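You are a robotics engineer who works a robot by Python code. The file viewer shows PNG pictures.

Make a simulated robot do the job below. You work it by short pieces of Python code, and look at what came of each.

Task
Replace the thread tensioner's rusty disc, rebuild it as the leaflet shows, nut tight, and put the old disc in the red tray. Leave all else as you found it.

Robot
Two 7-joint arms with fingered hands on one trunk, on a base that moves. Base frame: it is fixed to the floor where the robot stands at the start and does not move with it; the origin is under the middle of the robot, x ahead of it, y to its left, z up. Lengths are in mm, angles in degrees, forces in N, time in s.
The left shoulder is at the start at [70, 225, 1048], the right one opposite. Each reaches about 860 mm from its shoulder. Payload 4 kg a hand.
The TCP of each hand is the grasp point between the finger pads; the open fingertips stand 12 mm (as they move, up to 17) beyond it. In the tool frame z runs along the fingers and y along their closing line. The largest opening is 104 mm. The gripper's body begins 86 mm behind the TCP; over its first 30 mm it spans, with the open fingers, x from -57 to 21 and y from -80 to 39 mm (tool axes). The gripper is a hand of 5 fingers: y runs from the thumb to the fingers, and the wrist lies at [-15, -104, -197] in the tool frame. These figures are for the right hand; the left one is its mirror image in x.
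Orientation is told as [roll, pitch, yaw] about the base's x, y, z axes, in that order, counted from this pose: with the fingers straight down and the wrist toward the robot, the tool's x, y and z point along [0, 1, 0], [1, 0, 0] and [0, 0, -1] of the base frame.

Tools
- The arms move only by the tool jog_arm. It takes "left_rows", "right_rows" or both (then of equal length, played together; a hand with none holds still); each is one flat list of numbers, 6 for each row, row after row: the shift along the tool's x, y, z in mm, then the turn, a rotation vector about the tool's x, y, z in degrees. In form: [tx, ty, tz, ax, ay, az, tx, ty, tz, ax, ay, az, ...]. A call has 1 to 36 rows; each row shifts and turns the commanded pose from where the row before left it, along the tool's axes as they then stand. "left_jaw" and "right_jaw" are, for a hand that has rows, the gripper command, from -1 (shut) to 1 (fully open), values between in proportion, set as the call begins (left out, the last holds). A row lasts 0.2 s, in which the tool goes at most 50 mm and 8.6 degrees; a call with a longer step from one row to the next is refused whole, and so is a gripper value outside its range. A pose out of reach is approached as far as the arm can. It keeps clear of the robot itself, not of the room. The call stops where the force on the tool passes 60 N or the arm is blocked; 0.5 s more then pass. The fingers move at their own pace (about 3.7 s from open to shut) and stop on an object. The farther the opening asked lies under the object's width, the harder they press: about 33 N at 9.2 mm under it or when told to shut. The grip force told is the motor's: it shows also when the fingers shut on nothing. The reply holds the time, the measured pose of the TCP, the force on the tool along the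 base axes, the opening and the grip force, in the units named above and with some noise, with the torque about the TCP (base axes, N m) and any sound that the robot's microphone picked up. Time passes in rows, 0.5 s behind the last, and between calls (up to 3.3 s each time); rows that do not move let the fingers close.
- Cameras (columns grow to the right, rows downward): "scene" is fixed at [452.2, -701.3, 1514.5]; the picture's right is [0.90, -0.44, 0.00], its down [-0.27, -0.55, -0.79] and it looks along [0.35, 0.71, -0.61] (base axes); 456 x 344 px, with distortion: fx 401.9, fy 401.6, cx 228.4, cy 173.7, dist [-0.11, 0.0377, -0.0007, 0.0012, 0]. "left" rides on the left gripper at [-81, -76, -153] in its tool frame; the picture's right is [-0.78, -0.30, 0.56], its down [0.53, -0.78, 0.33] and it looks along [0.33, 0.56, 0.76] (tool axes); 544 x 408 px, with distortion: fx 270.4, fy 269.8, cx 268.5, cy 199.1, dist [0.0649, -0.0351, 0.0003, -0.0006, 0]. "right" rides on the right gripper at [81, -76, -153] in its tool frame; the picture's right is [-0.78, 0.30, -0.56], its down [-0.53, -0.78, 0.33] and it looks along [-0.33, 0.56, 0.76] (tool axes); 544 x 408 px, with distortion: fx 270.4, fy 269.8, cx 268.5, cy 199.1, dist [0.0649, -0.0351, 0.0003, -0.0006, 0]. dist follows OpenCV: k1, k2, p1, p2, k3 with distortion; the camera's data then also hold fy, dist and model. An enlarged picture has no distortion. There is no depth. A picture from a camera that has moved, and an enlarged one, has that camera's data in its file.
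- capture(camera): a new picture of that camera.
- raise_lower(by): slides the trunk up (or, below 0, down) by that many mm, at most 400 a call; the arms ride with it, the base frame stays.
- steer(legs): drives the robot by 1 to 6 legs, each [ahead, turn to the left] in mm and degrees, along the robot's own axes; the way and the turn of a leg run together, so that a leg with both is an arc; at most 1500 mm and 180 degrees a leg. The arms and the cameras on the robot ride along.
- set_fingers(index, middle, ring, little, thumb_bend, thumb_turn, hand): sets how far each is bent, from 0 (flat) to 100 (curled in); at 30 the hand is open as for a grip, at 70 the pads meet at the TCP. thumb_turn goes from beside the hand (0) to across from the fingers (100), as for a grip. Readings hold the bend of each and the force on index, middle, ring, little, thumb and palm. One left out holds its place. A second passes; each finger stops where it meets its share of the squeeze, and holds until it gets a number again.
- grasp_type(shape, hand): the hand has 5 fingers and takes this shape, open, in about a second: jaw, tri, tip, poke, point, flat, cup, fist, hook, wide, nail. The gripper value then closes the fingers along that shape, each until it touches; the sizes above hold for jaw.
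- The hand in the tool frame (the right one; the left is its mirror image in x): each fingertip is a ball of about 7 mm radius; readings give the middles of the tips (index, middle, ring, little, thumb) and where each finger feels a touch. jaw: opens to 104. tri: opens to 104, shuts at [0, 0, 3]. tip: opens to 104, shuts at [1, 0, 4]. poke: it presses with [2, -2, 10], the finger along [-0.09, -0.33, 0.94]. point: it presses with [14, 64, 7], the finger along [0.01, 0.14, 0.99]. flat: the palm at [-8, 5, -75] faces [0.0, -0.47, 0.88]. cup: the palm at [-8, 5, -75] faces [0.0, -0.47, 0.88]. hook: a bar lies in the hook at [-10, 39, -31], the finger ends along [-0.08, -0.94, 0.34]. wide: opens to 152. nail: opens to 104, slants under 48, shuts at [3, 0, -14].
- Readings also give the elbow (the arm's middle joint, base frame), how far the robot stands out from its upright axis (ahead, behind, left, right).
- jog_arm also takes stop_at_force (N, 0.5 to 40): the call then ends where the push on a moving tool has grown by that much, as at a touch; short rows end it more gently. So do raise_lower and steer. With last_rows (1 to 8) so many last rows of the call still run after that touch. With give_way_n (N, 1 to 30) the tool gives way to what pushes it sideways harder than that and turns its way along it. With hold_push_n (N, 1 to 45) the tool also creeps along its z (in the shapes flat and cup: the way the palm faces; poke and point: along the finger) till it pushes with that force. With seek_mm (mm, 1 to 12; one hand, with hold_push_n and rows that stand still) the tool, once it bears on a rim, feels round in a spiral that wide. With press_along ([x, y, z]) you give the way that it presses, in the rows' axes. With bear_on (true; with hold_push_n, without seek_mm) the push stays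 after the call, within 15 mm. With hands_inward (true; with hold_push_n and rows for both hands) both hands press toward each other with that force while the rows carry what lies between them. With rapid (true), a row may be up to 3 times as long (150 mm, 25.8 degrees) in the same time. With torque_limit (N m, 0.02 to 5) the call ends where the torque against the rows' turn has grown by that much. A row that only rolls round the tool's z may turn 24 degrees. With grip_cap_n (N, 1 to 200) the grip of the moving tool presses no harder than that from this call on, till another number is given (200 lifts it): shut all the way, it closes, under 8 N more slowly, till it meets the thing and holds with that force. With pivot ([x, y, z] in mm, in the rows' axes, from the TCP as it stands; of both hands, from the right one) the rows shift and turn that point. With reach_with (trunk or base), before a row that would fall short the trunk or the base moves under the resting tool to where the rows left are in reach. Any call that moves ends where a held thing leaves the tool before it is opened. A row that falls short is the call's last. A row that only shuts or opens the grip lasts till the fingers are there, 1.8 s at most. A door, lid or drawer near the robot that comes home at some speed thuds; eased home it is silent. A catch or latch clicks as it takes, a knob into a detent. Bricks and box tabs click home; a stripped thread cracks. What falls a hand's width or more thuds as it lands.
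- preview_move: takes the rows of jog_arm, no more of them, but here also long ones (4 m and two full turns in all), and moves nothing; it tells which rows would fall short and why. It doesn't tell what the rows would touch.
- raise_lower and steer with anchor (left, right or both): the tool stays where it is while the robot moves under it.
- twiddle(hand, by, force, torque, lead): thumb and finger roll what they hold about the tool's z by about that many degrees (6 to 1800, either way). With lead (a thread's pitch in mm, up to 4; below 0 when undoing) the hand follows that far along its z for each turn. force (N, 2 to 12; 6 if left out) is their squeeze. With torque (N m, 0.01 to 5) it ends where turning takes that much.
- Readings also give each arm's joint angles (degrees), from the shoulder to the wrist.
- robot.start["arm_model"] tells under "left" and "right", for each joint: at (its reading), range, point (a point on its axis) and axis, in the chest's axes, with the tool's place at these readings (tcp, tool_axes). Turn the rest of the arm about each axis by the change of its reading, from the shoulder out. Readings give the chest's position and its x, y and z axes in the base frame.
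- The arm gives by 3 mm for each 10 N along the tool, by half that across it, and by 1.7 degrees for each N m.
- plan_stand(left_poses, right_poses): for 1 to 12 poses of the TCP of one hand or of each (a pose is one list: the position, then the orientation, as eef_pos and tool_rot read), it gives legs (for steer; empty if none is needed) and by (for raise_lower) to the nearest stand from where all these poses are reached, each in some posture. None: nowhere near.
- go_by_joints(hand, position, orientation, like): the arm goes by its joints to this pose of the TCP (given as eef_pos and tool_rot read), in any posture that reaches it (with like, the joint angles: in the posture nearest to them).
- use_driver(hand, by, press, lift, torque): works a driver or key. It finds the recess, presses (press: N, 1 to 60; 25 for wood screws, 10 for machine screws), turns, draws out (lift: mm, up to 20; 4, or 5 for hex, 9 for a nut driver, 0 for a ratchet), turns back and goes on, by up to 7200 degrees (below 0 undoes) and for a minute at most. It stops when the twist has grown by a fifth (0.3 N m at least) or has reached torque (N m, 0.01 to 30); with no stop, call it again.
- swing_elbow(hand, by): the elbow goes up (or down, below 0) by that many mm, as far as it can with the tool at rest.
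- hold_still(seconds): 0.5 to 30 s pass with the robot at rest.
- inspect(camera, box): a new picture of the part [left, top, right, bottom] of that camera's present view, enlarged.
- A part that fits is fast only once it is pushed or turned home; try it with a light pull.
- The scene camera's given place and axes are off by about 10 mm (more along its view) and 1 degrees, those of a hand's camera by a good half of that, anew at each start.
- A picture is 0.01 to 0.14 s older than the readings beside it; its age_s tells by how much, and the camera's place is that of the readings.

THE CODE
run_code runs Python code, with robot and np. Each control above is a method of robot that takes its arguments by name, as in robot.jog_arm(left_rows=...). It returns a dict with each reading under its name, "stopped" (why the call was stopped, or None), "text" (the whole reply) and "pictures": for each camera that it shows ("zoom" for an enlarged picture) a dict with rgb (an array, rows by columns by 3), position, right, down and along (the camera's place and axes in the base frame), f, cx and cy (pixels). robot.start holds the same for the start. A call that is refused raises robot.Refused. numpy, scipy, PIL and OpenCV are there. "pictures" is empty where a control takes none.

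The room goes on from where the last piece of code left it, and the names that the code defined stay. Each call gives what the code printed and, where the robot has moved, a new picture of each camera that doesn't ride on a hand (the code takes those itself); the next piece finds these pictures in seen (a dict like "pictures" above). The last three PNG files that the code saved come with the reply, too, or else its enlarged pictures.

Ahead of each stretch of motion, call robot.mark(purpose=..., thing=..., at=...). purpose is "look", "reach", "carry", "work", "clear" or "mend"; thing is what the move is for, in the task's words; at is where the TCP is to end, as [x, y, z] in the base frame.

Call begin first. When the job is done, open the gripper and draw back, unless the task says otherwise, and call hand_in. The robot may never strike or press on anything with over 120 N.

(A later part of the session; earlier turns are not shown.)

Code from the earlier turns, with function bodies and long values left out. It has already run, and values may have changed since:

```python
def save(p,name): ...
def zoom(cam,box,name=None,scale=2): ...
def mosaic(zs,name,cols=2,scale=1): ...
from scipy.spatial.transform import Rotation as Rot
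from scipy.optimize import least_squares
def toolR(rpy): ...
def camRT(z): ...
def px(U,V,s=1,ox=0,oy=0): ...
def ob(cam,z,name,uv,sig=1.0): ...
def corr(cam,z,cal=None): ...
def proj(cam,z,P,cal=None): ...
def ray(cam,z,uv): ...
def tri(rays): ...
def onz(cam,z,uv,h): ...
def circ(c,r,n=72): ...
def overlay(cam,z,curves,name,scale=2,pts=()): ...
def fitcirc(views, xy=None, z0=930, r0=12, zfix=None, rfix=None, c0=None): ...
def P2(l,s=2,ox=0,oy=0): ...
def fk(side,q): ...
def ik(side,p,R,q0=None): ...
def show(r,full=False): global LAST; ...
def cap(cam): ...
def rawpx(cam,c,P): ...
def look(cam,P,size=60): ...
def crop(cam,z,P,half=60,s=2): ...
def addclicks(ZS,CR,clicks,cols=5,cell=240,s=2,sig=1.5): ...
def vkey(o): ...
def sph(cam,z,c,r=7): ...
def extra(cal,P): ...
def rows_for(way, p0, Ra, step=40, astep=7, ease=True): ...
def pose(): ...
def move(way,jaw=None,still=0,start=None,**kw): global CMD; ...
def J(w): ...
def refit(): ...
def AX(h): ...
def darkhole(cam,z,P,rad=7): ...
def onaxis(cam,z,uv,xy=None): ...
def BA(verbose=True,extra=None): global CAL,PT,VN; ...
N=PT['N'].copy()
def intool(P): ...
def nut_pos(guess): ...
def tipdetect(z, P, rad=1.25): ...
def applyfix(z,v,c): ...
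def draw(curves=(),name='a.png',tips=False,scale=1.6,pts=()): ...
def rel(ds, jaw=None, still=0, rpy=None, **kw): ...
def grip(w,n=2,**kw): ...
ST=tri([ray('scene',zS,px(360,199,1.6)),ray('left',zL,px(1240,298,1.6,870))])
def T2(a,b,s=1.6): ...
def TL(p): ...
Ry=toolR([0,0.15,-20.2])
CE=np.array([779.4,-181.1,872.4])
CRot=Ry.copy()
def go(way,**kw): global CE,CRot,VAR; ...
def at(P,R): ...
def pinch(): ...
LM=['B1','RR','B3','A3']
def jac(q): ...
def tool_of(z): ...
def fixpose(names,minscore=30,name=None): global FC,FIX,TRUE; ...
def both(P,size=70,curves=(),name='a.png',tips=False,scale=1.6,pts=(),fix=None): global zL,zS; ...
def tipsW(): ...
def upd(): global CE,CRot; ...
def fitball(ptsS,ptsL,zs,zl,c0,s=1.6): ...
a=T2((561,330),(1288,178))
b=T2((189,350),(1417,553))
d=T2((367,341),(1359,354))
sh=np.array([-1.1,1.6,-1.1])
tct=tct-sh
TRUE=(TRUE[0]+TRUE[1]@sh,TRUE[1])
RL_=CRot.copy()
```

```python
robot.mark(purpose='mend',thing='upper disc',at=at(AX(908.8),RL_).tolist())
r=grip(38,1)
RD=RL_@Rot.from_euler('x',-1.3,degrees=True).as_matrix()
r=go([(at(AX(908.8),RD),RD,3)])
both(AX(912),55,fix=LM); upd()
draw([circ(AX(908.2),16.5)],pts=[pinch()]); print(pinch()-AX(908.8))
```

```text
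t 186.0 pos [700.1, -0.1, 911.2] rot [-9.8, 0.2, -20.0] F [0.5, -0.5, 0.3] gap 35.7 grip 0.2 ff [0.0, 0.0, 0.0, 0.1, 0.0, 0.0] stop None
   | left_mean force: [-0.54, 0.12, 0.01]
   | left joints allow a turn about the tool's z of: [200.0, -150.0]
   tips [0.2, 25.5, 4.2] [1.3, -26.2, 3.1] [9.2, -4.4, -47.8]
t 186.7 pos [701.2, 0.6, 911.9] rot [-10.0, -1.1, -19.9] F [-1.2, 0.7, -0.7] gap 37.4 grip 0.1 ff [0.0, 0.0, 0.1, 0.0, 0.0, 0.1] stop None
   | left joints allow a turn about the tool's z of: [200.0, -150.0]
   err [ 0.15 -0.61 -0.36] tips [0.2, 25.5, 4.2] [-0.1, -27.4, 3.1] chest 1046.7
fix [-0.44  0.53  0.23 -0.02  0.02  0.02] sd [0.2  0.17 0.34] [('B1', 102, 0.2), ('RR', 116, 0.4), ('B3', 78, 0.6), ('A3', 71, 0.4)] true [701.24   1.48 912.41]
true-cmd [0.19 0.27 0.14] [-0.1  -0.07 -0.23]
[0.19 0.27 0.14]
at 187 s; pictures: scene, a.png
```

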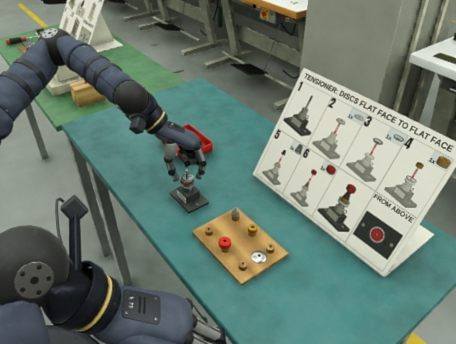

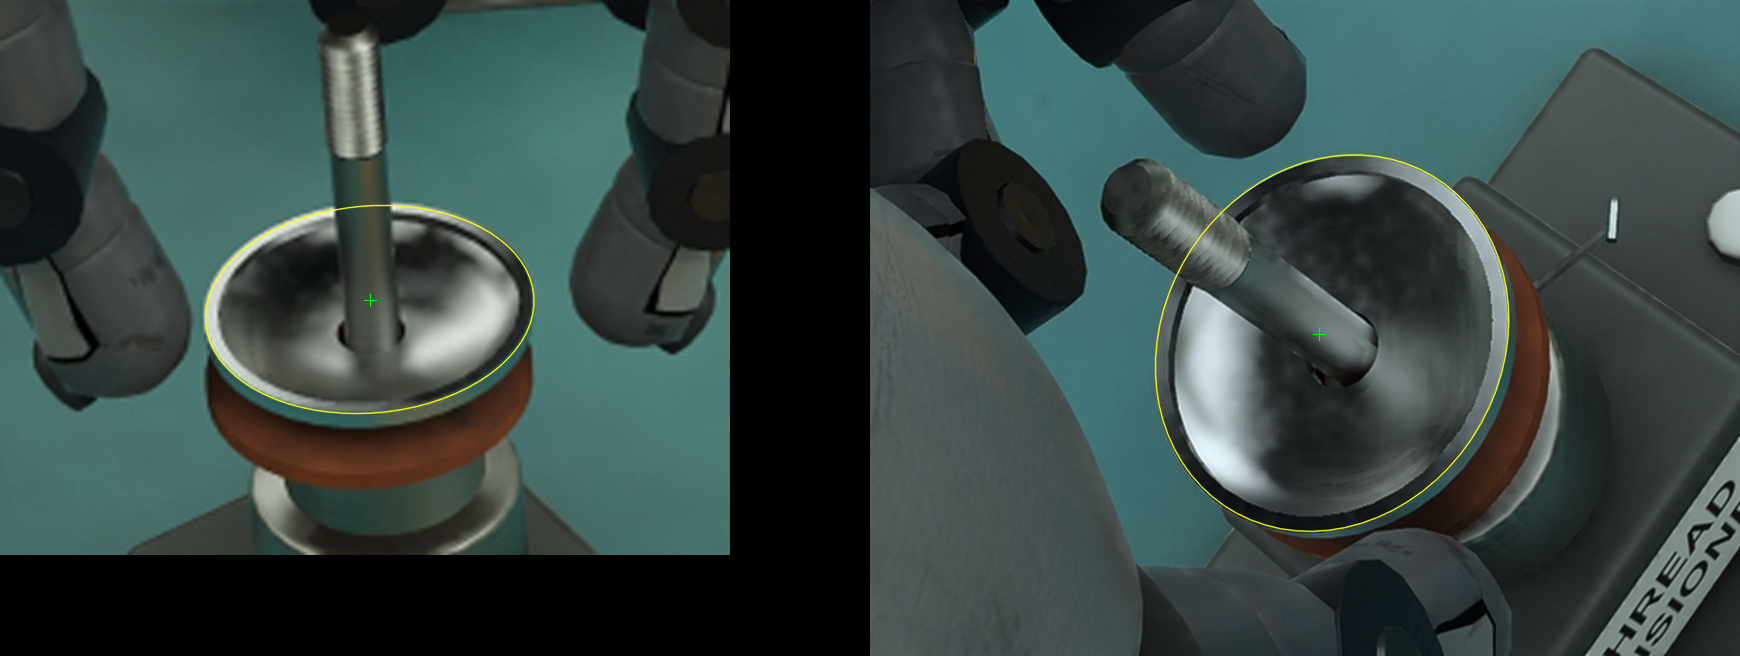

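```python
r=grip(0,1,grip_cap_n=2)
both(AX(912),55,fix=LM); upd()
draw([circ(AX(908.2),16.5)],pts=[pinch()])
```

```text
t 187.8 pos [701.0, 0.6, 911.7] rot [-10.0, -1.1, -19.9] F [-1.4, 1.0, 0.5] gap 29.0 grip 2.2 ff [1.2, 0.0, 0.0, 0.0, 1.9, 0.0] stop None
   | left_mean force: [-0.54, 0.1, 0.11]
   | left_touch: [[0.4, 17.4, 3.7], -, -, -, [1.1, -15.9, 2.8]]
   | left joints allow a turn about the tool's z of: [200.0, -150.0]
   tips [0.2, 22.0, 3.7] [-0.3, -23.0, 3.1] [8.7, -4.1, -50.5]
fix [-0.44  0.4   0.17 -0.02  0.02  0.01] sd [0.2  0.17 0.33] [('B1', 110, 0.1), ('RR', 114, 0.4), ('B3', 75, 0.3), ('A3', 77, 0.2)] true [700.98   1.38 912.16]
true-cmd [-0.26 -0.1  -0.25] [ 0.02  0.05 -0.01]
at 188 s; pictures: scene, a.png
```

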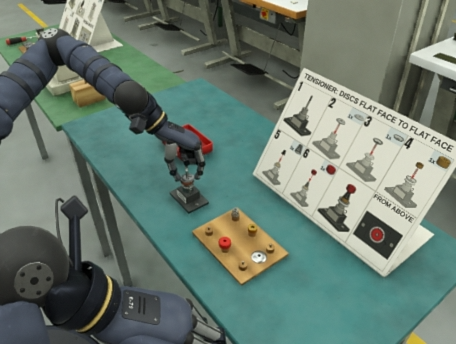

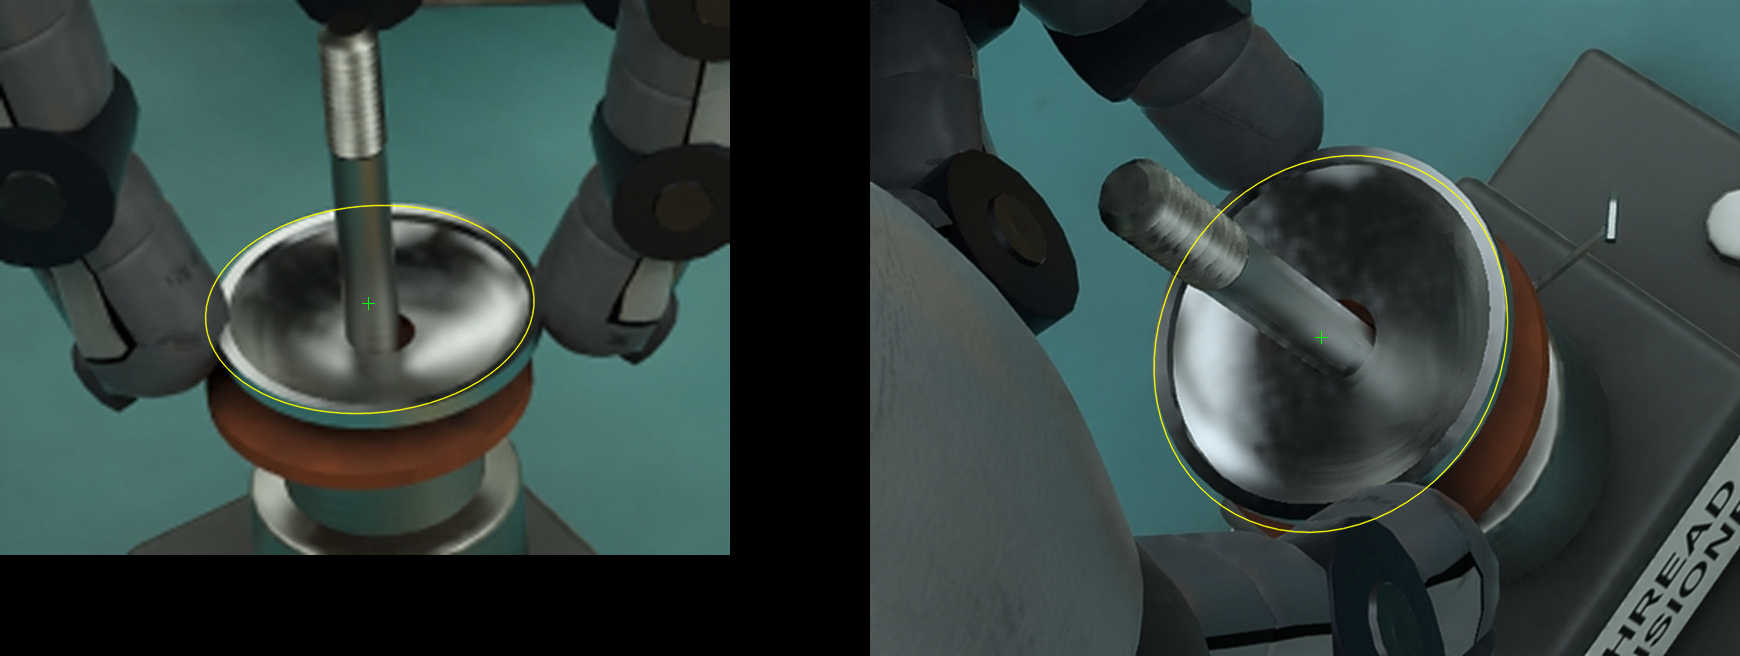

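```python
B1=PT['B1']
robot.mark(purpose='carry',thing='upper disc',at=at(B1+[0,0,-1.5],RD).tolist())
d0=T2((380,309),(1336,335))
y_=Ry[:,1]
r=go([(CE-1.2*y_+[0,0,.5],CRot,2),(CE-1.2*y_+[0,0,30],CRot,4)],stop_at_force=2.5)
both(pinch()+[0,0,3],55,fix=LM); upd()
draw([circ(pinch()+[0,0,-.5]+1.2*y_,16.5)],pts=[pinch()])
```

```text
pt [700.49   0.25 907.77] tool [-0.46 -0.17  4.54] miss 1.33
t 190.1 pos [700.1, 2.4, 941.3] rot [-9.8, -1.2, -20.2] F [1.1, -0.3, -0.8] gap 24.3 grip 0.0 ff [0.0, 0.0, 0.0, 0.0, 0.0, 0.0] stop stopped in row 9 (left hand): the held thing left the tool; the commanded pose is now the measured one
   | left joints allow a turn about the tool's z of: [200.0, -150.0]
   | stopped in row 9 (left hand): the held thing left the tool; the commanded pose is now the measured one
   err [ 0.24  0.6  -0.86] tips [-1.4, 17.4, 3.7] [-0.7, -17.7, 3.2] chest 1046.7
fix [ 0.12 -0.53  0.93 -0.05  0.01 -0.  ] sd [0.2  0.18 0.37] [('B1', 112, 0.1), ('RR', 117, 0.2), ('B3', 72, 0.5), ('A3', 85, 0.3)] true [699.99   1.84 941.76]
true-cmd [0.13 0.04 0.46] [-0.02 -0.02  0.02]
at 191 s; pictures: scene, a.png
```

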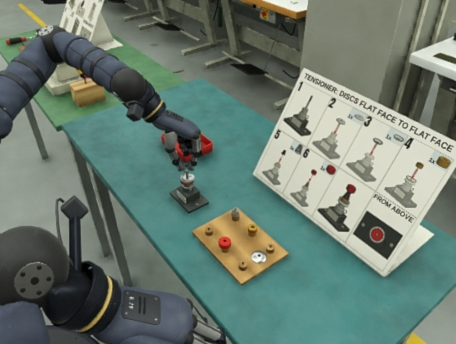

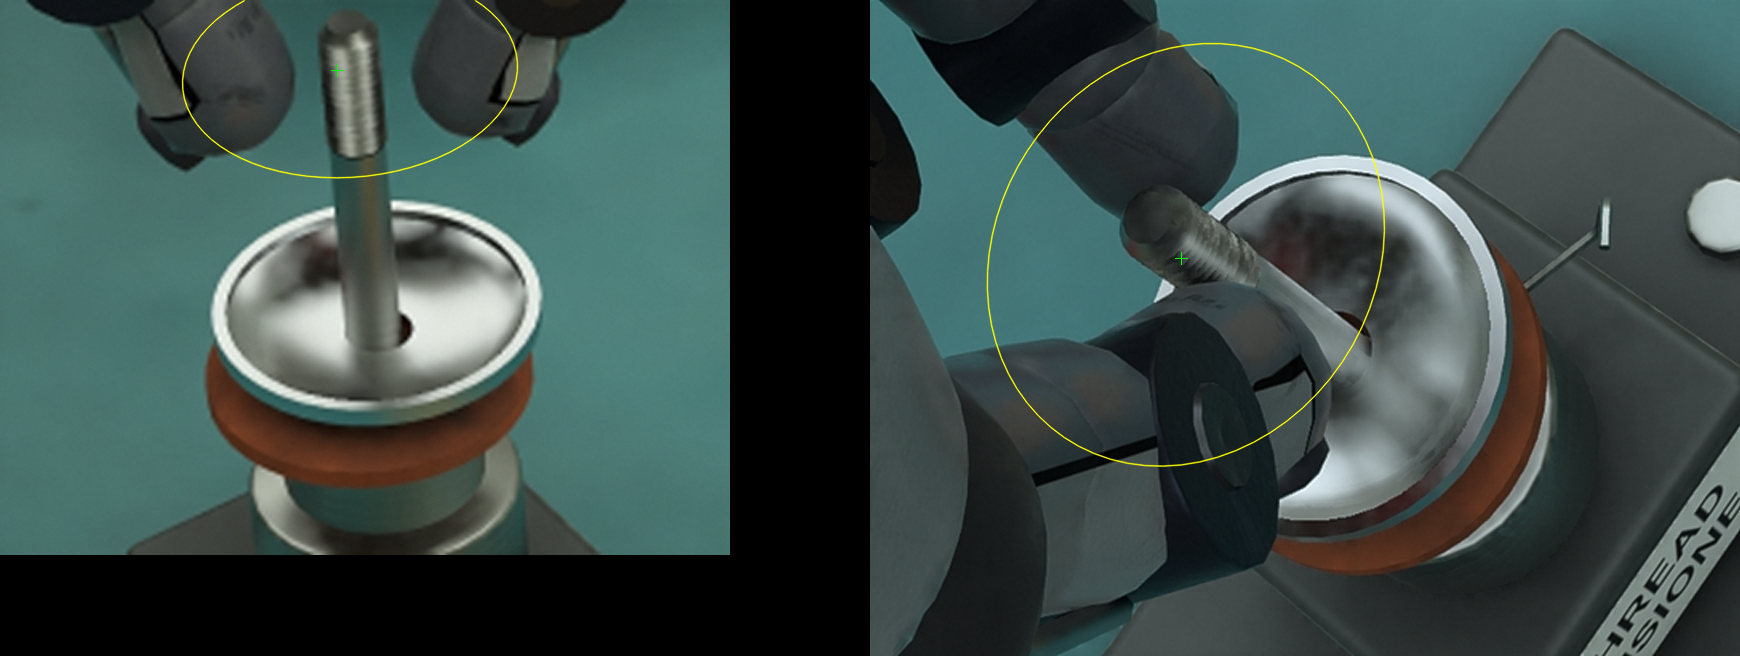

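```python
PIN=np.array([0,.5,3.5])
robot.mark(purpose='mend',thing='upper disc',at=at(AX(908.5),RD).tolist())
r=go([(at(AX(928),RD),RD,3.5),(at(AX(908.4),RD),RD,4.5)],jaw=J(38))
fixpose(LM); upd(); e=pinch()-AX(908.4); print(e)
assert np.abs(e).max()<.8
r=grip(0,1,grip_cap_n=4)
both(pinch()+[0,0,3],55,fix=LM); upd()
draw([circ(pinch()+[0,0,-.3],16.5)],pts=[pinch()],name='a.png')
```

```text
t 192.7 pos [700.3, 2.3, 910.0] rot [-9.9, -1.2, -20.2] F [-0.1, -0.1, -0.6] gap 39.6 grip 0.0 ff [0.1, 0.0, 0.1, 0.0, 0.0, 0.0] stop None
   | left joints allow a turn about the tool's z of: [210.0, -150.0]
   err [ 0.47  0.65 -1.84] tips [0.0, 27.0, 4.0] [0.1, -28.1, 3.5] chest 1046.7
fix [-0.94  0.41 -0.31 -0.01  0.01 -0.03] sd [0.2  0.17 0.34] [('B1', 111, 0.3), ('RR', 105, 0.4), ('B3', 78, 0.4), ('A3', 70, 0.4)] true [699.02   1.93 911.09]
true-cmd [-0.8   0.28 -0.75] [-0.09 -0.04 -0.27]
[-0.8   0.28 -0.75]
Traceback (most recent call last):
  File "code47", line 6, in <module>
    assert np.abs(e).max()<.8
           ^^^^^^^^^^^^^^^^^^
AssertionError
at 193 s; pictures: scene, 534_zoom.png, 536_zoom.png, 538_zoom.png
```

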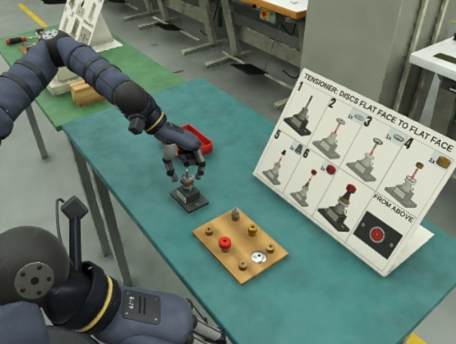

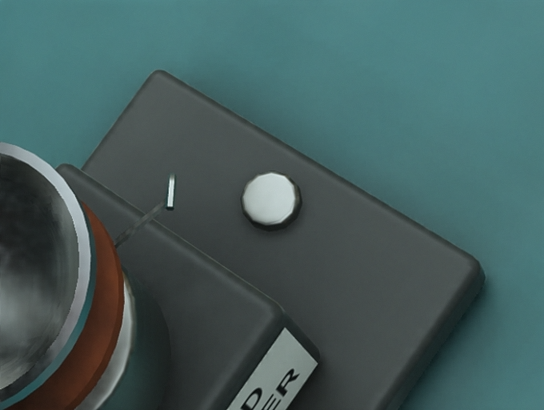

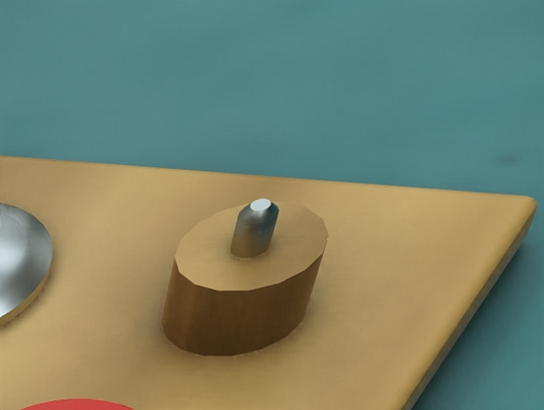

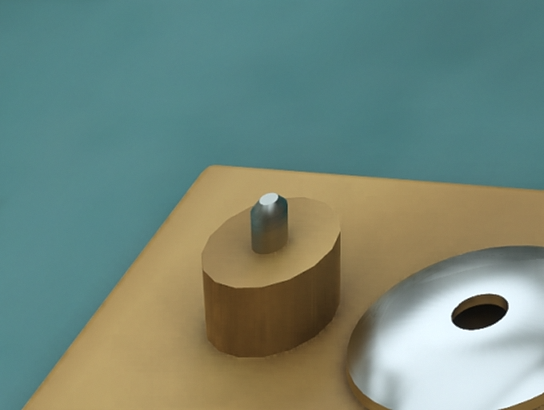

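```python
both(AX(912),55,fix=LM)
draw([circ(AX(908.2),16.5),circ(ST,1.8)],pts=[pinch()])
```

```text
fix [-0.94  0.41 -0.31 -0.01  0.01 -0.03] sd [0.2  0.17 0.34] [('B1', 103, 0.3), ('RR', 107, 0.4), ('B3', 76, 0.4), ('A3', 72, 0.4)] true [699.02   1.93 911.09]
at 193 s; pictures: a.png
```

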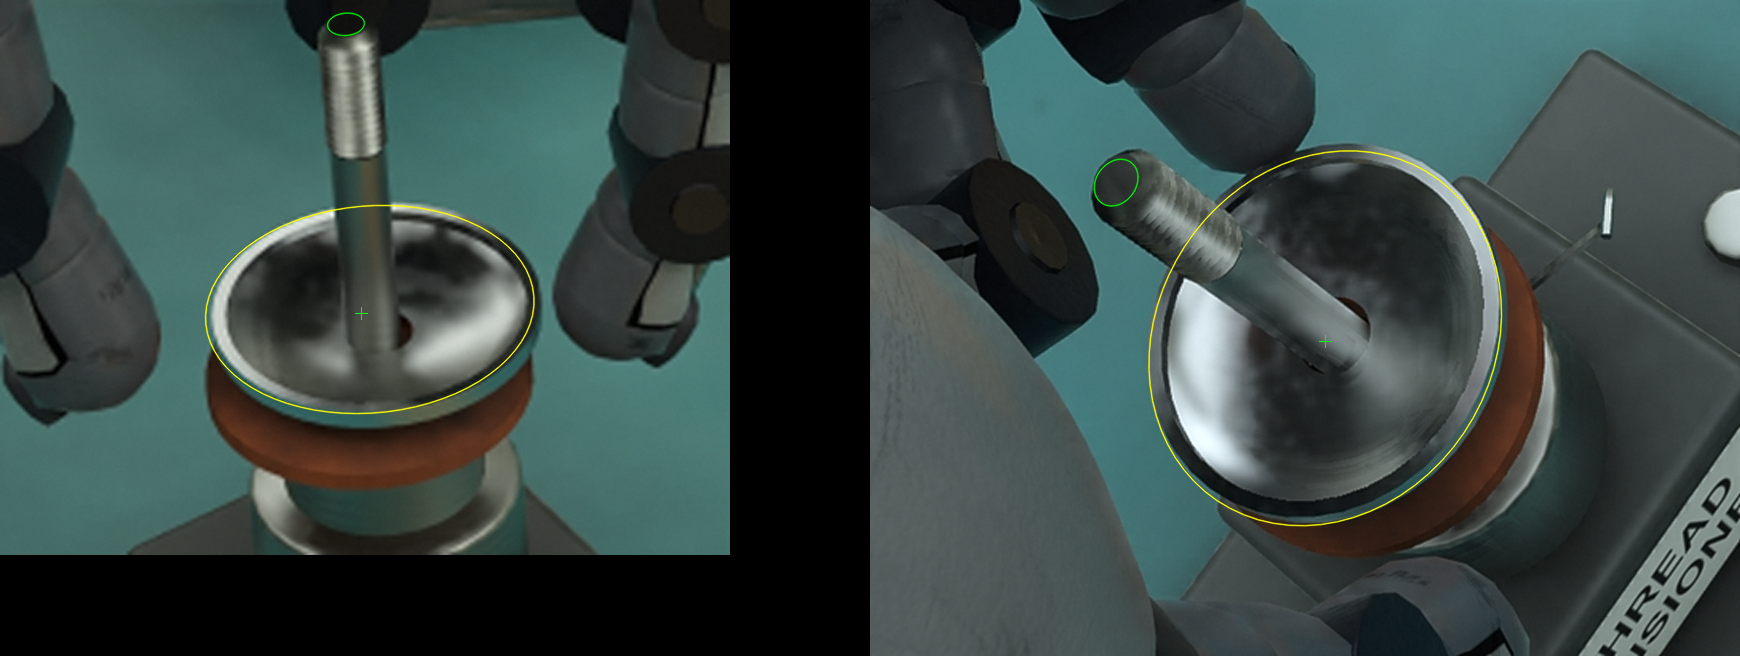

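```python
r=go([(CE+1.0*y_+[0,0,.7],CRot,3)])
r=grip(0,1,grip_cap_n=4)
both(pinch()+[0,0,3],55,fix=LM); upd(); print(pinch())
draw([circ(pinch()+[0,0,-.3],16.5)],pts=[pinch()],name='a.png')
ff=r['left_finger forces']
if min(ff[0],ff[4])>2.5:
    r=go([(CE+[0,0,14],CRot,3)],stop_at_force=3,still=3)
    fixpose(LM); upd(); both(pinch()+[0,0,3],55,fix=LM); print(pinch())
    draw([circ(pinch()+[0,0,-.3],16.5)],pts=[pinch()],name='b.png')
```

```text
t 193.2 pos [699.1, 1.0, 911.9] rot [-10.1, -1.2, -19.9] F [0.0, 0.5, -0.3] gap 39.6 grip 0.1 ff [0.0, 0.0, 0.1, 0.0, 0.0, 0.1] stop None
   | left joints allow a turn about the tool's z of: [210.0, -150.0]
   err [-0.86 -0.59  0.11] tips [0.0, 27.0, 4.0] [0.1, -28.1, 3.5] chest 1046.7
t 194.5 pos [698.9, 1.0, 911.7] rot [-10.1, -1.2, -19.9] F [0.0, 0.4, 0.6] gap 29.4 grip 4.3 ff [3.4, 0.0, 0.0, 0.1, 3.4, 0.0] stop None
   | left_mean force: [-0.28, -0.03, -0.04]
   | left_touch: [[-1.2, 17.0, 4.0], -, -, -, [-0.6, -16.4, 3.5]]
   | left joints allow a turn about the tool's z of: [210.0, -150.0]
   tips [-0.8, 21.8, 3.7] [-0.8, -22.0, 3.5] [8.9, -4.3, -52.2]
fix [ 1.12  0.6  -0.35  0.01 -0.   -0.02] sd [0.2  0.17 0.34] [('B1', 102, 0.5), ('RR', 107, 0.5), ('B3', 84, 0.5), ('A3', 73, 0.8)] true [699.65   1.58 912.35]
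true-cmd [-0.31 -0.    0.57] [ 0.03 -0.01  0.07]
[699.98   0.82 908.92]
t 196.3 pos [700.7, 1.2, 927.3] rot [-10.1, -1.2, -19.9] F [-1.5, 0.7, -1.0] gap 28.4 grip 4.0 ff [2.9, 0.1, 0.1, 0.0, 4.5, 0.0] stop None
   | left_mean force: [-1.12, 0.6, -0.27]
   | left_touch: [[-1.4, 17.2, 4.3], -, -, -, [0.4, -16.3, 2.9]]
   | left joints allow a turn about the tool's z of: [200.0, -150.0]
   err [ 1.05 -0.38  0.95] tips [-0.8, 21.8, 3.7] [-0.8, -22.0, 3.5] chest 1046.7
fix [-0.6   0.57  0.78 -0.03  0.02 -0.04] sd [0.2  0.17 0.35] [('B1', 106, 0.1), ('RR', 106, 0.2), ('B3', 74, 0.5), ('A3', 82, 0.3)] true [700.91   1.31 926.32]
true-cmd [ 1.26 -0.27 -0.04] [-0.09 -0.01 -0.03]
fix [-0.6   0.57  0.78 -0.03  0.02 -0.04] sd [0.2  0.17 0.35] [('B1', 100, 0.1), ('RR', 111, 0.2), ('B3', 82, 0.5), ('A3', 87, 0.3)] true [700.91   1.31 926.32]
[701.24   0.55 922.88]
at 196 s; pictures: scene, a.png, b.png
```

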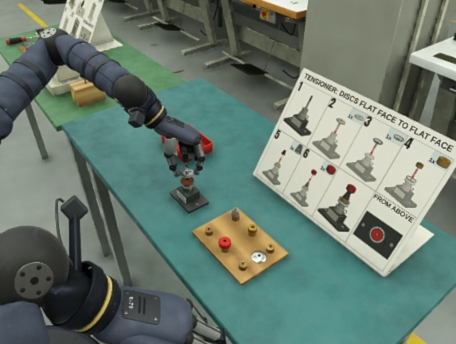

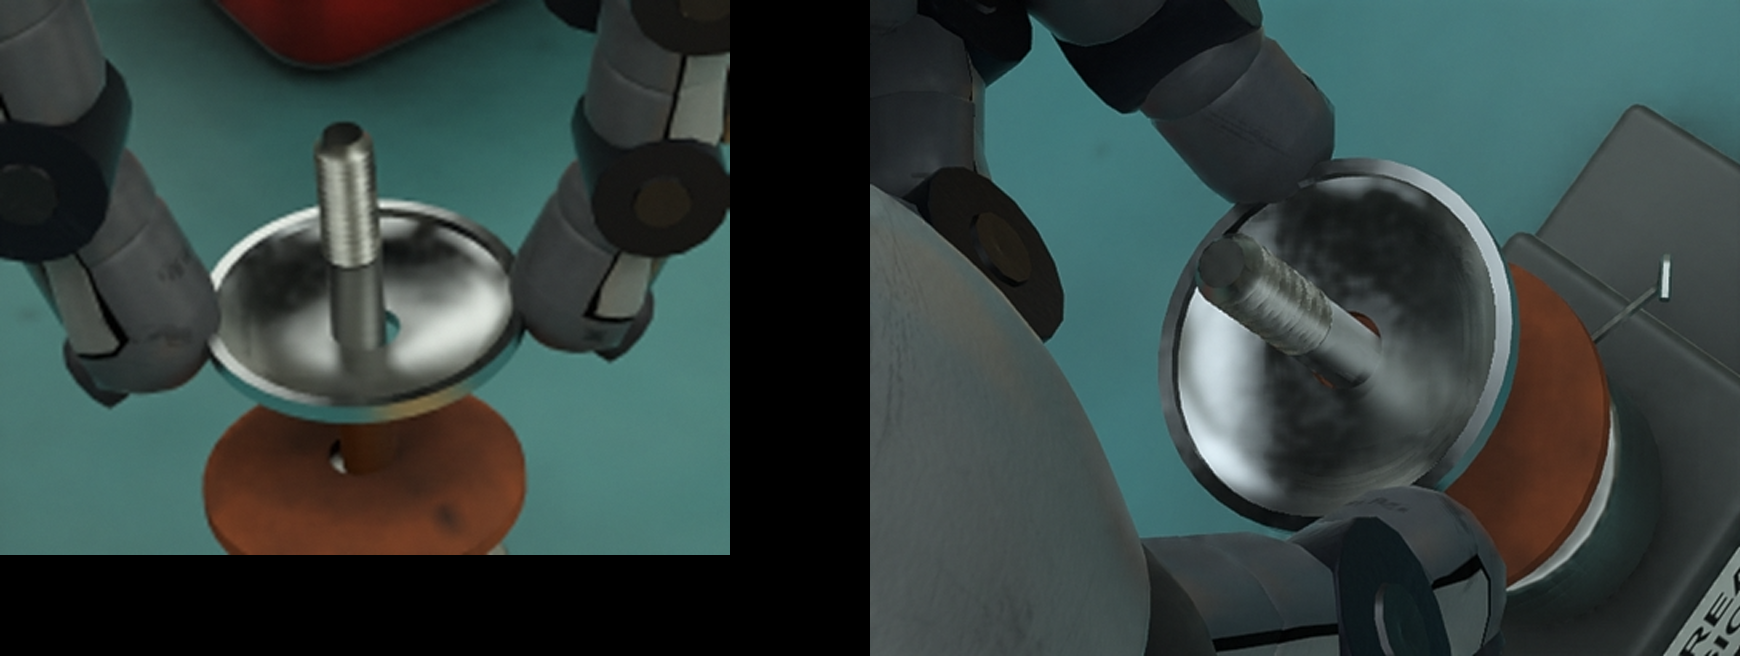

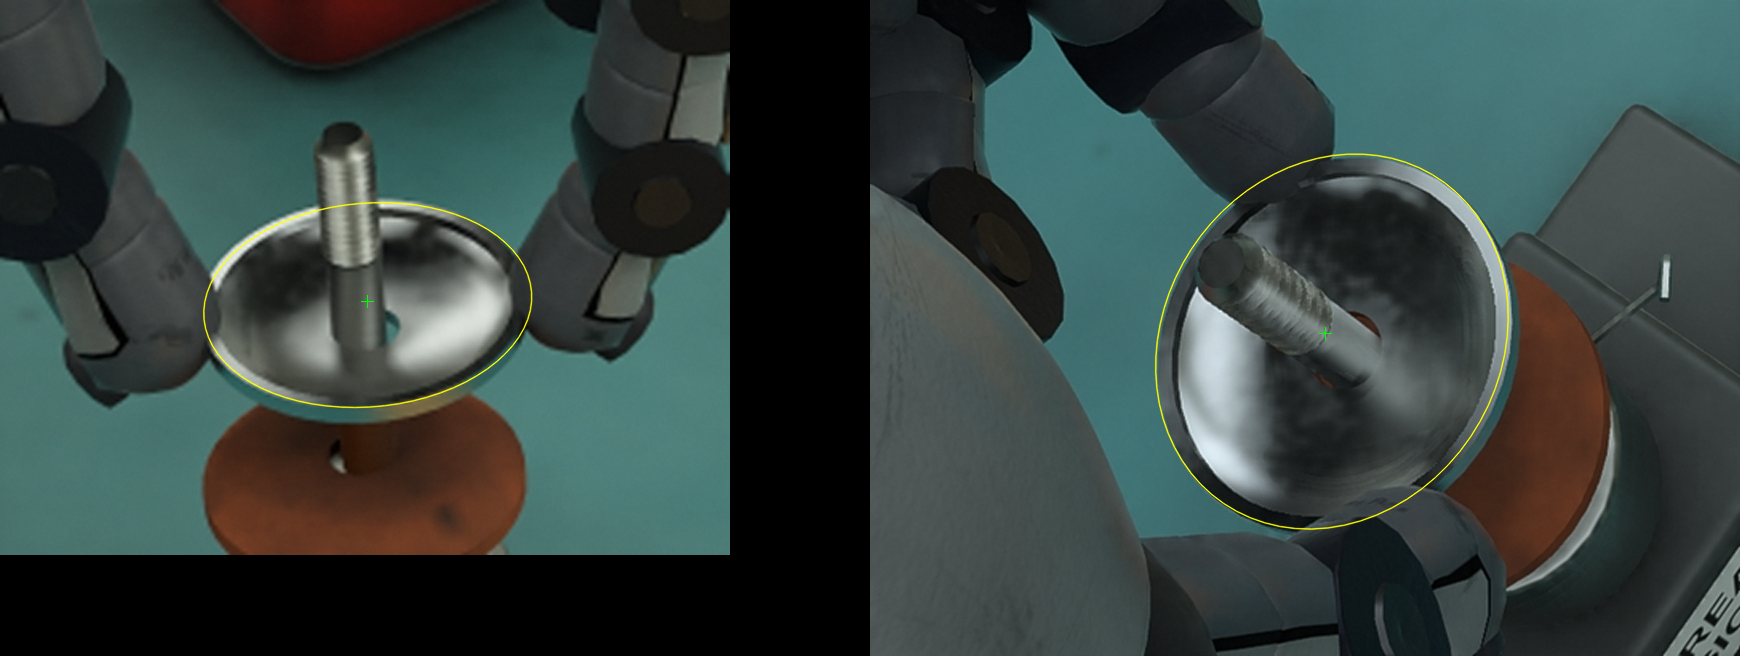

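```python
robot.mark(purpose='carry',thing='upper disc',at=at(B1+[0,0,-1.5],RD).tolist())
r=go([(CE-1.3*y_+[0,0,4],CRot,2.5)],stop_at_force=3)
both(AX(930),55,fix=LM); upd(); print(pinch())
draw([],pts=[pinch()],name='a.png')
```

```text
t 197.0 pos [699.8, 1.6, 931.2] rot [-10.1, -1.3, -19.9] F [-0.1, 0.9, 0.5] gap 28.4 grip 4.2 ff [3.6, 0.0, 0.1, 0.0, 3.6, 0.0] stop None
   | left_touch: [[-0.3, 16.5, 3.6], -, -, -, [-0.1, -16.2, 3.2]]
   | left joints allow a turn about the tool's z of: [200.0, -150.0]
   err [ 0.11 -0.16  0.88] tips [-0.8, 21.8, 3.7] [-0.8, -22.0, 3.5] chest 1046.7
fix [-1.29  1.45 -0.23  0.    0.02 -0.01] sd [0.2  0.17 0.35] [('B1', 110, 0.2), ('RR', 105, 0.3), ('B3', 74, 0.2), ('A3', 79, 0.2)] true [700.15   1.62 931.06]
true-cmd [ 0.46 -0.14  0.74] [-0.   -0.04 -0.  ]
[700.48   0.85 927.62]
at 197 s; pictures: scene, a.png
```

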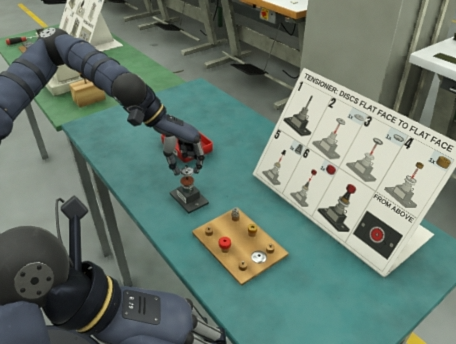

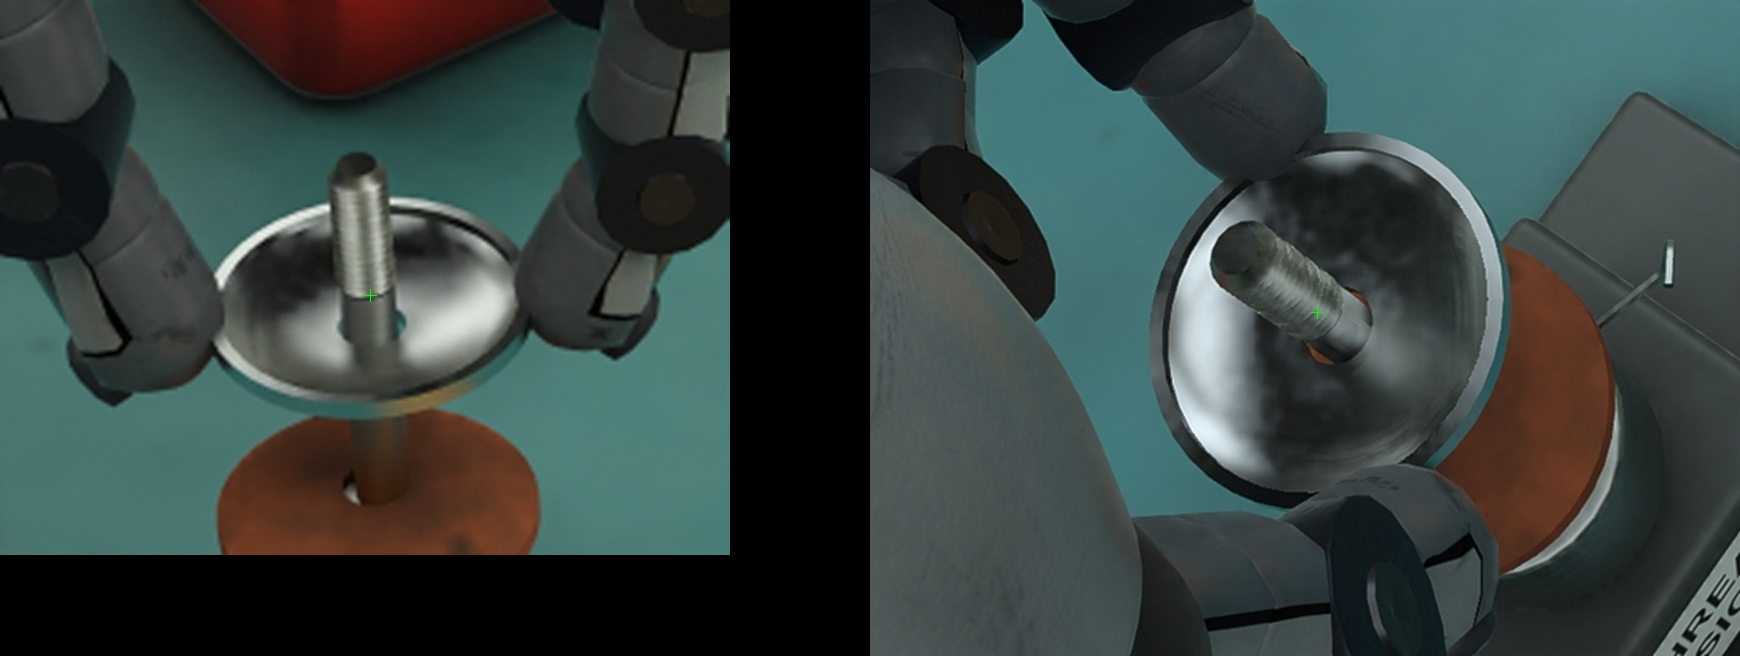

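```python
x_=Ry[:,0]
o=-.25*x_-.2*y_
r=go([(CE+o+[0,0,2],CRot,2.1),(CE+o+[0,0,12],CRot,2),(CE+o+[0,0,27],CRot,3)],stop_at_force=2)
fixpose(LM); upd(); both(pinch(),55,fix=LM); print(pinch())
draw([circ(pinch()+[0,0,-.3],16.5)],pts=[pinch()],name='a.png')
```

```text
t 199.6 pos [699.6, 1.5, 956.5] rot [-10.1, -1.3, -19.9] F [0.0, 0.9, 0.0] gap 29.8 grip 4.2 ff [3.8, 0.0, 0.0, 0.1, 3.7, 0.0] stop None
   | left_touch: [[0.4, 16.7, 3.8], -, -, -, [0.0, -15.1, 3.2]]
   | left joints allow a turn about the tool's z of: [200.0, -150.0]
   err [-0.28  0.05 -1.56] tips [-0.4, 22.2, 4.2] [1.0, -21.4, 3.7] chest 1046.8
fix [-0.05  1.65 -0.09 -0.01  0.    0.12] sd [0.22 0.18 0.36] [('B1', 117, 0.6), ('RR', 114, 0.7), ('B3', 77, 0.6), ('A3', 100, 0.3)] true [699.78   2.06 958.31]
true-cmd [-0.09  0.6   0.25] [ 0.01  0.04 -0.02]
fix [-0.05  1.65 -0.09 -0.01  0.    0.12] sd [0.22 0.18 0.36] [('B1', 119, 0.6), ('RR', 110, 0.7), ('B3', 75, 0.5), ('A3', 92, 0.3)] true [699.78   2.06 958.31]
[700.11   1.29 954.88]
at 200 s; pictures: scene, a.png
```

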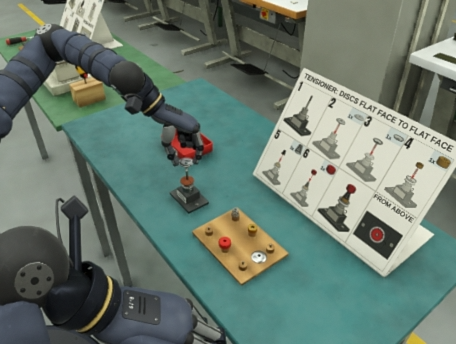

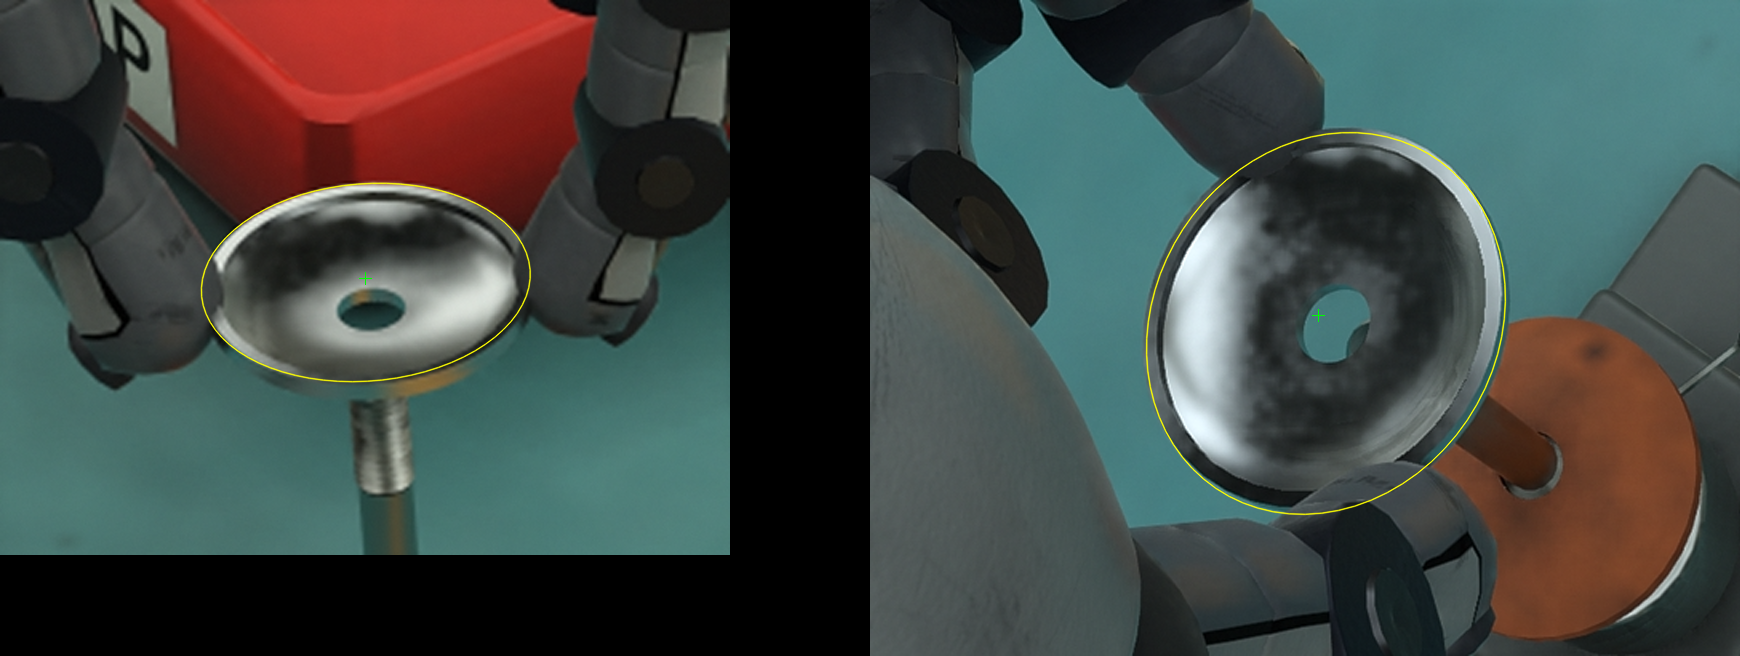

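```python
h=T2((371,309),(1337,324)); offD=TRUE[1].T@(h-TRUE[0])
def atH(P,off): return np.array(P,float)-CRot@off
tg=atH(B1+[0,0,5],offD)
r=go([(CE+[0,-10,2],CRot,11),(CE+[-2,-62,-3],CRot,19),(tg+[0,10,26],CRot,22),(tg+[0,0,10],CRot,10),(tg,CRot,5)],still=1)
LB=['A3','B3']
both(B1+[0,0,5],60,fix=LB); upd(); g=TRUE[0]+TRUE[1]@offD; print(g-B1)
draw([circ(g,3.4),circ(g+[0,0,3.4],16.5),circ(B1,1.25)],name='a.png')
```

```text
pt [700.36   1.04 951.07] tool [0.5  0.73 7.28] miss 0.01
t 202.4 pos [693.9, -132.2, 877.5] rot [-10.1, -1.2, -19.9] F [-0.1, -1.0, -0.1] gap 29.8 grip 4.4 ff [3.7, 0.0, 0.0, 0.0, 3.6, 0.0] stop None
   | left_touch: [[0.1, 17.0, 3.5], -, -, -, [0.0, -14.5, 2.7]]
   | left joints allow a turn about the tool's z of: [210.0, -130.0]
   err [ 0.09 -0.82 -1.31] tips [-0.4, 22.2, 4.2] [1.0, -21.4, 3.7] chest 1045.5
fix [-0.28  1.68 -1.54  0.02  0.02  0.  ] sd [0.34 0.24 0.44] [('A3', 76, 0.4), ('B3', 103, 0.1)] true [ 693.89 -131.64  878.21]
true-cmd [ 0.08 -0.26 -0.61] [-0.   -0.01  0.04]
[ 0.08 -0.26  4.39]
at 202 s; pictures: scene, a.png
```

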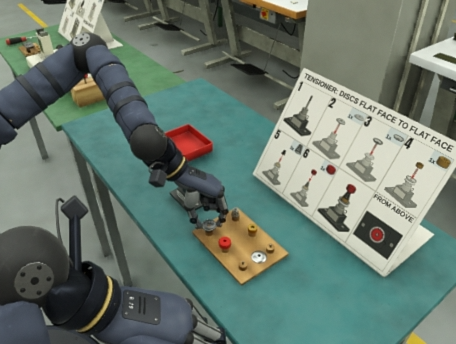

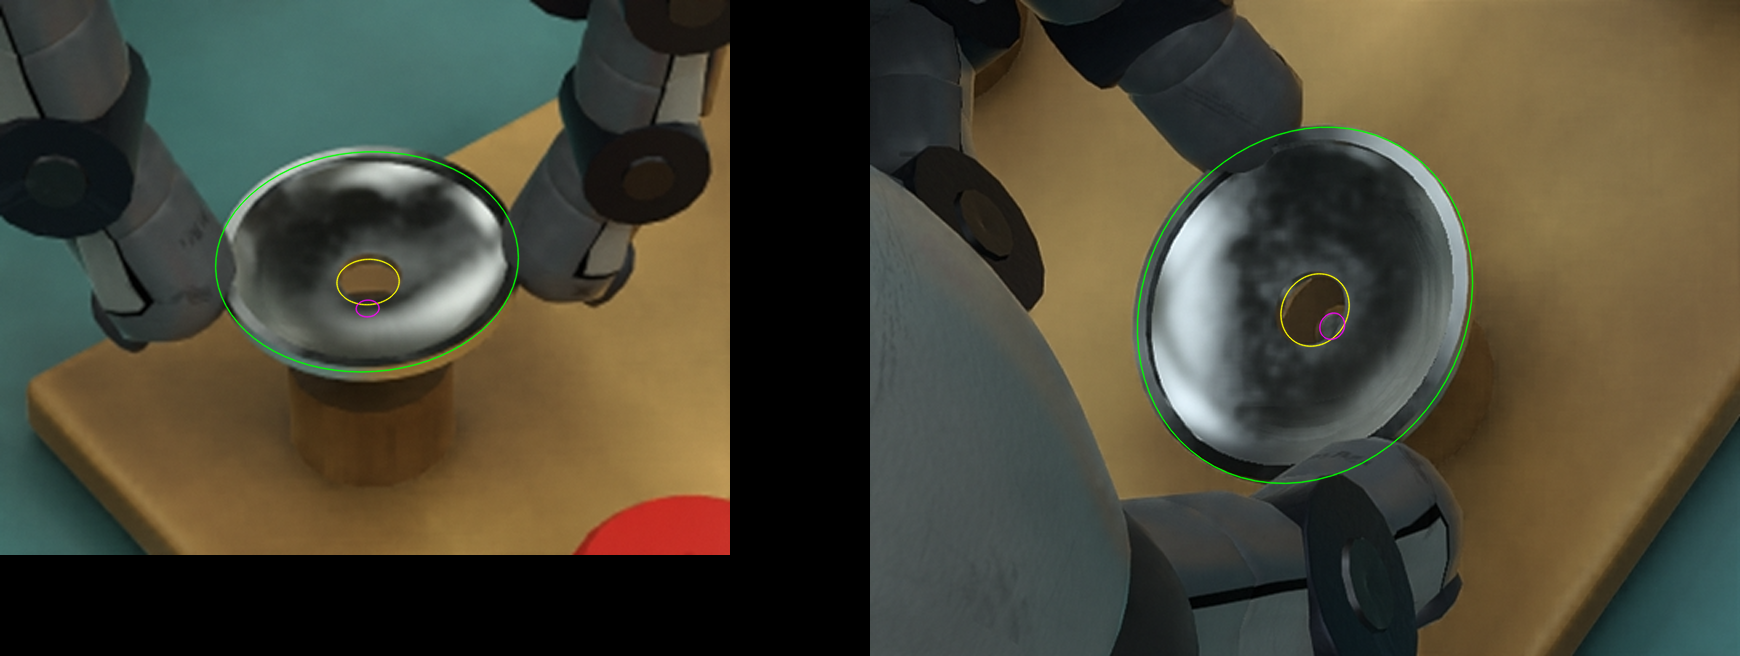

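```python
r=go([(CE+[0,0.1,-9.3],CRot,2)],stop_at_force=2)
both(B1+[0,0,0],60,fix=LB); upd(); g=TRUE[0]+TRUE[1]@offD; print(g-B1)
draw([circ(g,3.4),circ(g+[0,0,3.4],16.5),circ(B1,1.25)],name='a.png')
```

```text
t 203.8 pos [693.4, -131.9, 869.6] rot [-10.1, -1.2, -19.9] F [0.6, -0.1, 0.4] gap 29.8 grip 3.8 ff [3.8, 0.0, 0.0, 0.0, 3.6, 0.1] stop None
   | left_touch: [[-0.2, 16.7, 3.8], -, -, -, [-0.3, -15.1, 3.1]]
   | left joints allow a turn about the tool's z of: [40.0, -130.0]
   err [-0.49 -0.36  0.69] tips [-0.4, 22.2, 4.2] [1.0, -21.4, 3.7] chest 1045.5
fix [ 0.45  1.04 -0.03  0.    0.01  0.  ] sd [0.31 0.22 0.37] [('A3', 60, 0.2), ('B3', 106, 0.2)] true [ 694.33 -131.78  869.87]
true-cmd [ 0.44 -0.23  0.96] [ 0.03  0.09 -0.01]
[ 0.52 -0.39 -3.95]
at 204 s; pictures: scene, a.png
```

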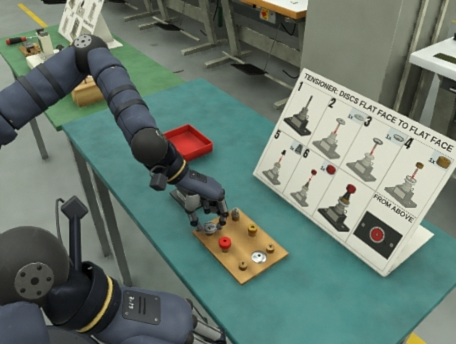

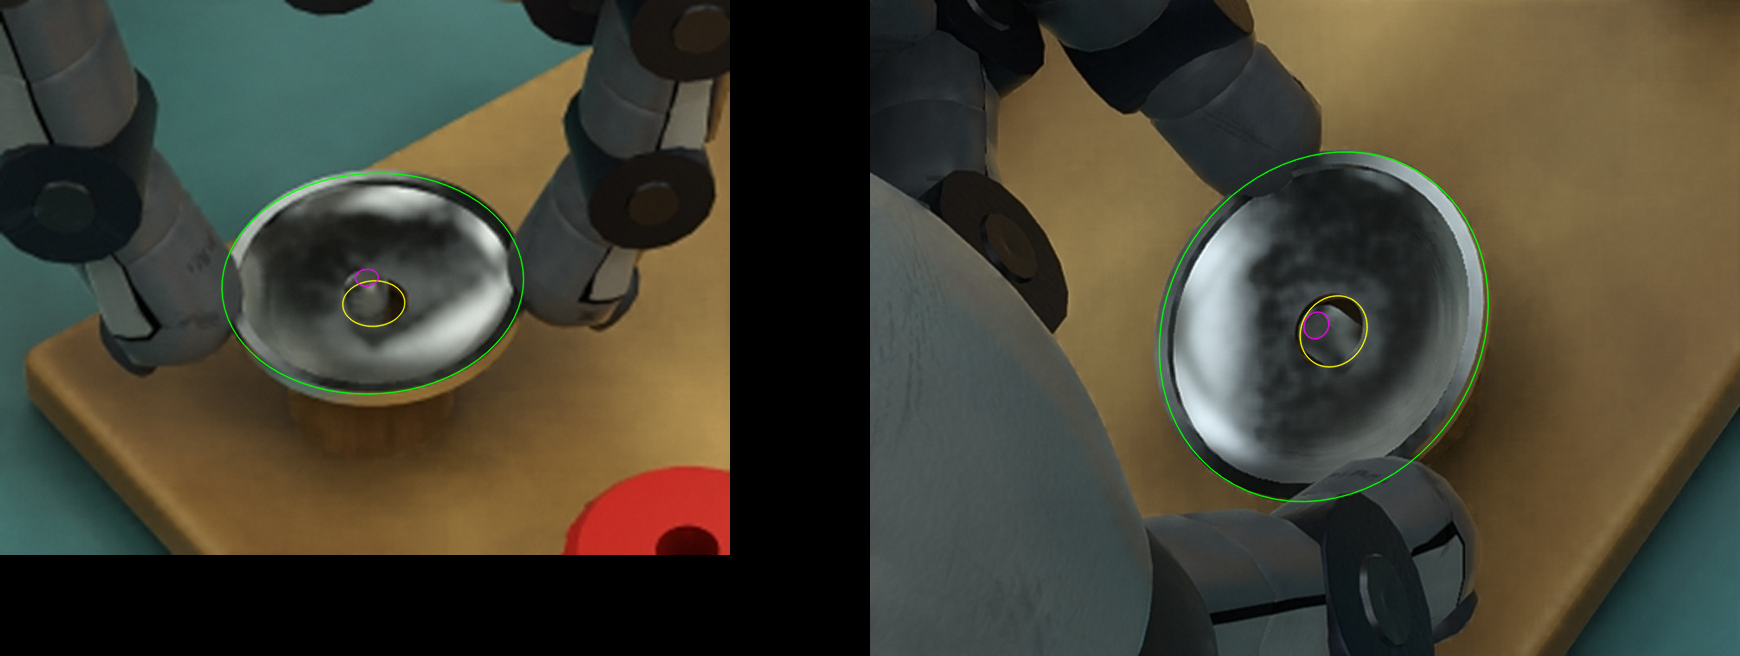

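```python
UD=(TRUE[0].copy(),TRUE[1].copy())
robot.mark(purpose='clear',thing='upper disc',at=(CE+[0,0,25]).tolist())
r=grip(41,1)
robot.mark(purpose='reach',thing='rusty disc',at=at(AX(899.5),RD).tolist())
r=go([(CE+[0,0,24],CRot,12),([696,-85,945],CRot,26),([N[0],-22,965],CRot,26),(at(AX(953),CRot),CRot,14),(at(AX(912),CRot),CRot,14),(at(AX(899.6),CRot),CRot,5)])
LM=['RR','B3','A3']
both(AX(905),55,fix=LM); upd(); print(pinch()-AX(899.5))
draw([circ(AX(898.6),16.5),circ(ST,1.8)],pts=[pinch()])
zz=look('scene',B1,60); overlay('scene',zz,[circ(B1+[0,0,-1.3],16.5)],'b.png',1.6);
```

```text
t 205.1 pos [693.6, -131.9, 869.3] rot [-10.1, -1.2, -19.9] F [-0.1, -0.9, 0.3] gap 41.3 grip 0.1 ff [0.0, 0.0, 0.0, 0.1, 0.0, 0.1] stop None
   | left_mean force: [-0.14, 0.36, 0.04]
   | left joints allow a turn about the tool's z of: [40.0, -130.0]
   tips [0.2, 28.0, 4.1] [0.0, -27.2, 3.3] [8.9, -4.5, -48.1]
t 208.8 pos [699.9, 1.6, 902.1] rot [-10.1, -1.2, -19.9] F [0.7, -0.6, 0.1] gap 41.6 grip 0.1 ff [0.0, 0.1, 0.0, 0.0, 0.1, 0.0] stop None
   | left joints allow a turn about the tool's z of: [210.0, -150.0]
   err [ 0.07 -0.06 -0.94] tips [0.2, 28.0, 4.1] [0.0, -27.2, 3.3] chest 1046.5
fix [-0.37  1.69 -0.41  0.02 -0.01 -0.01] sd [0.25 0.24 0.34] [('RR', 102, 0.4), ('B3', 78, 0.4), ('A3', 65, 0.3)] true [699.69   1.96 902.51]
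true-cmd [-0.14  0.3  -0.52] [ 0.02  0.03 -0.02]
[-0.14  0.31 -0.42]
at 209 s; pictures: scene, a.png, b.png
```

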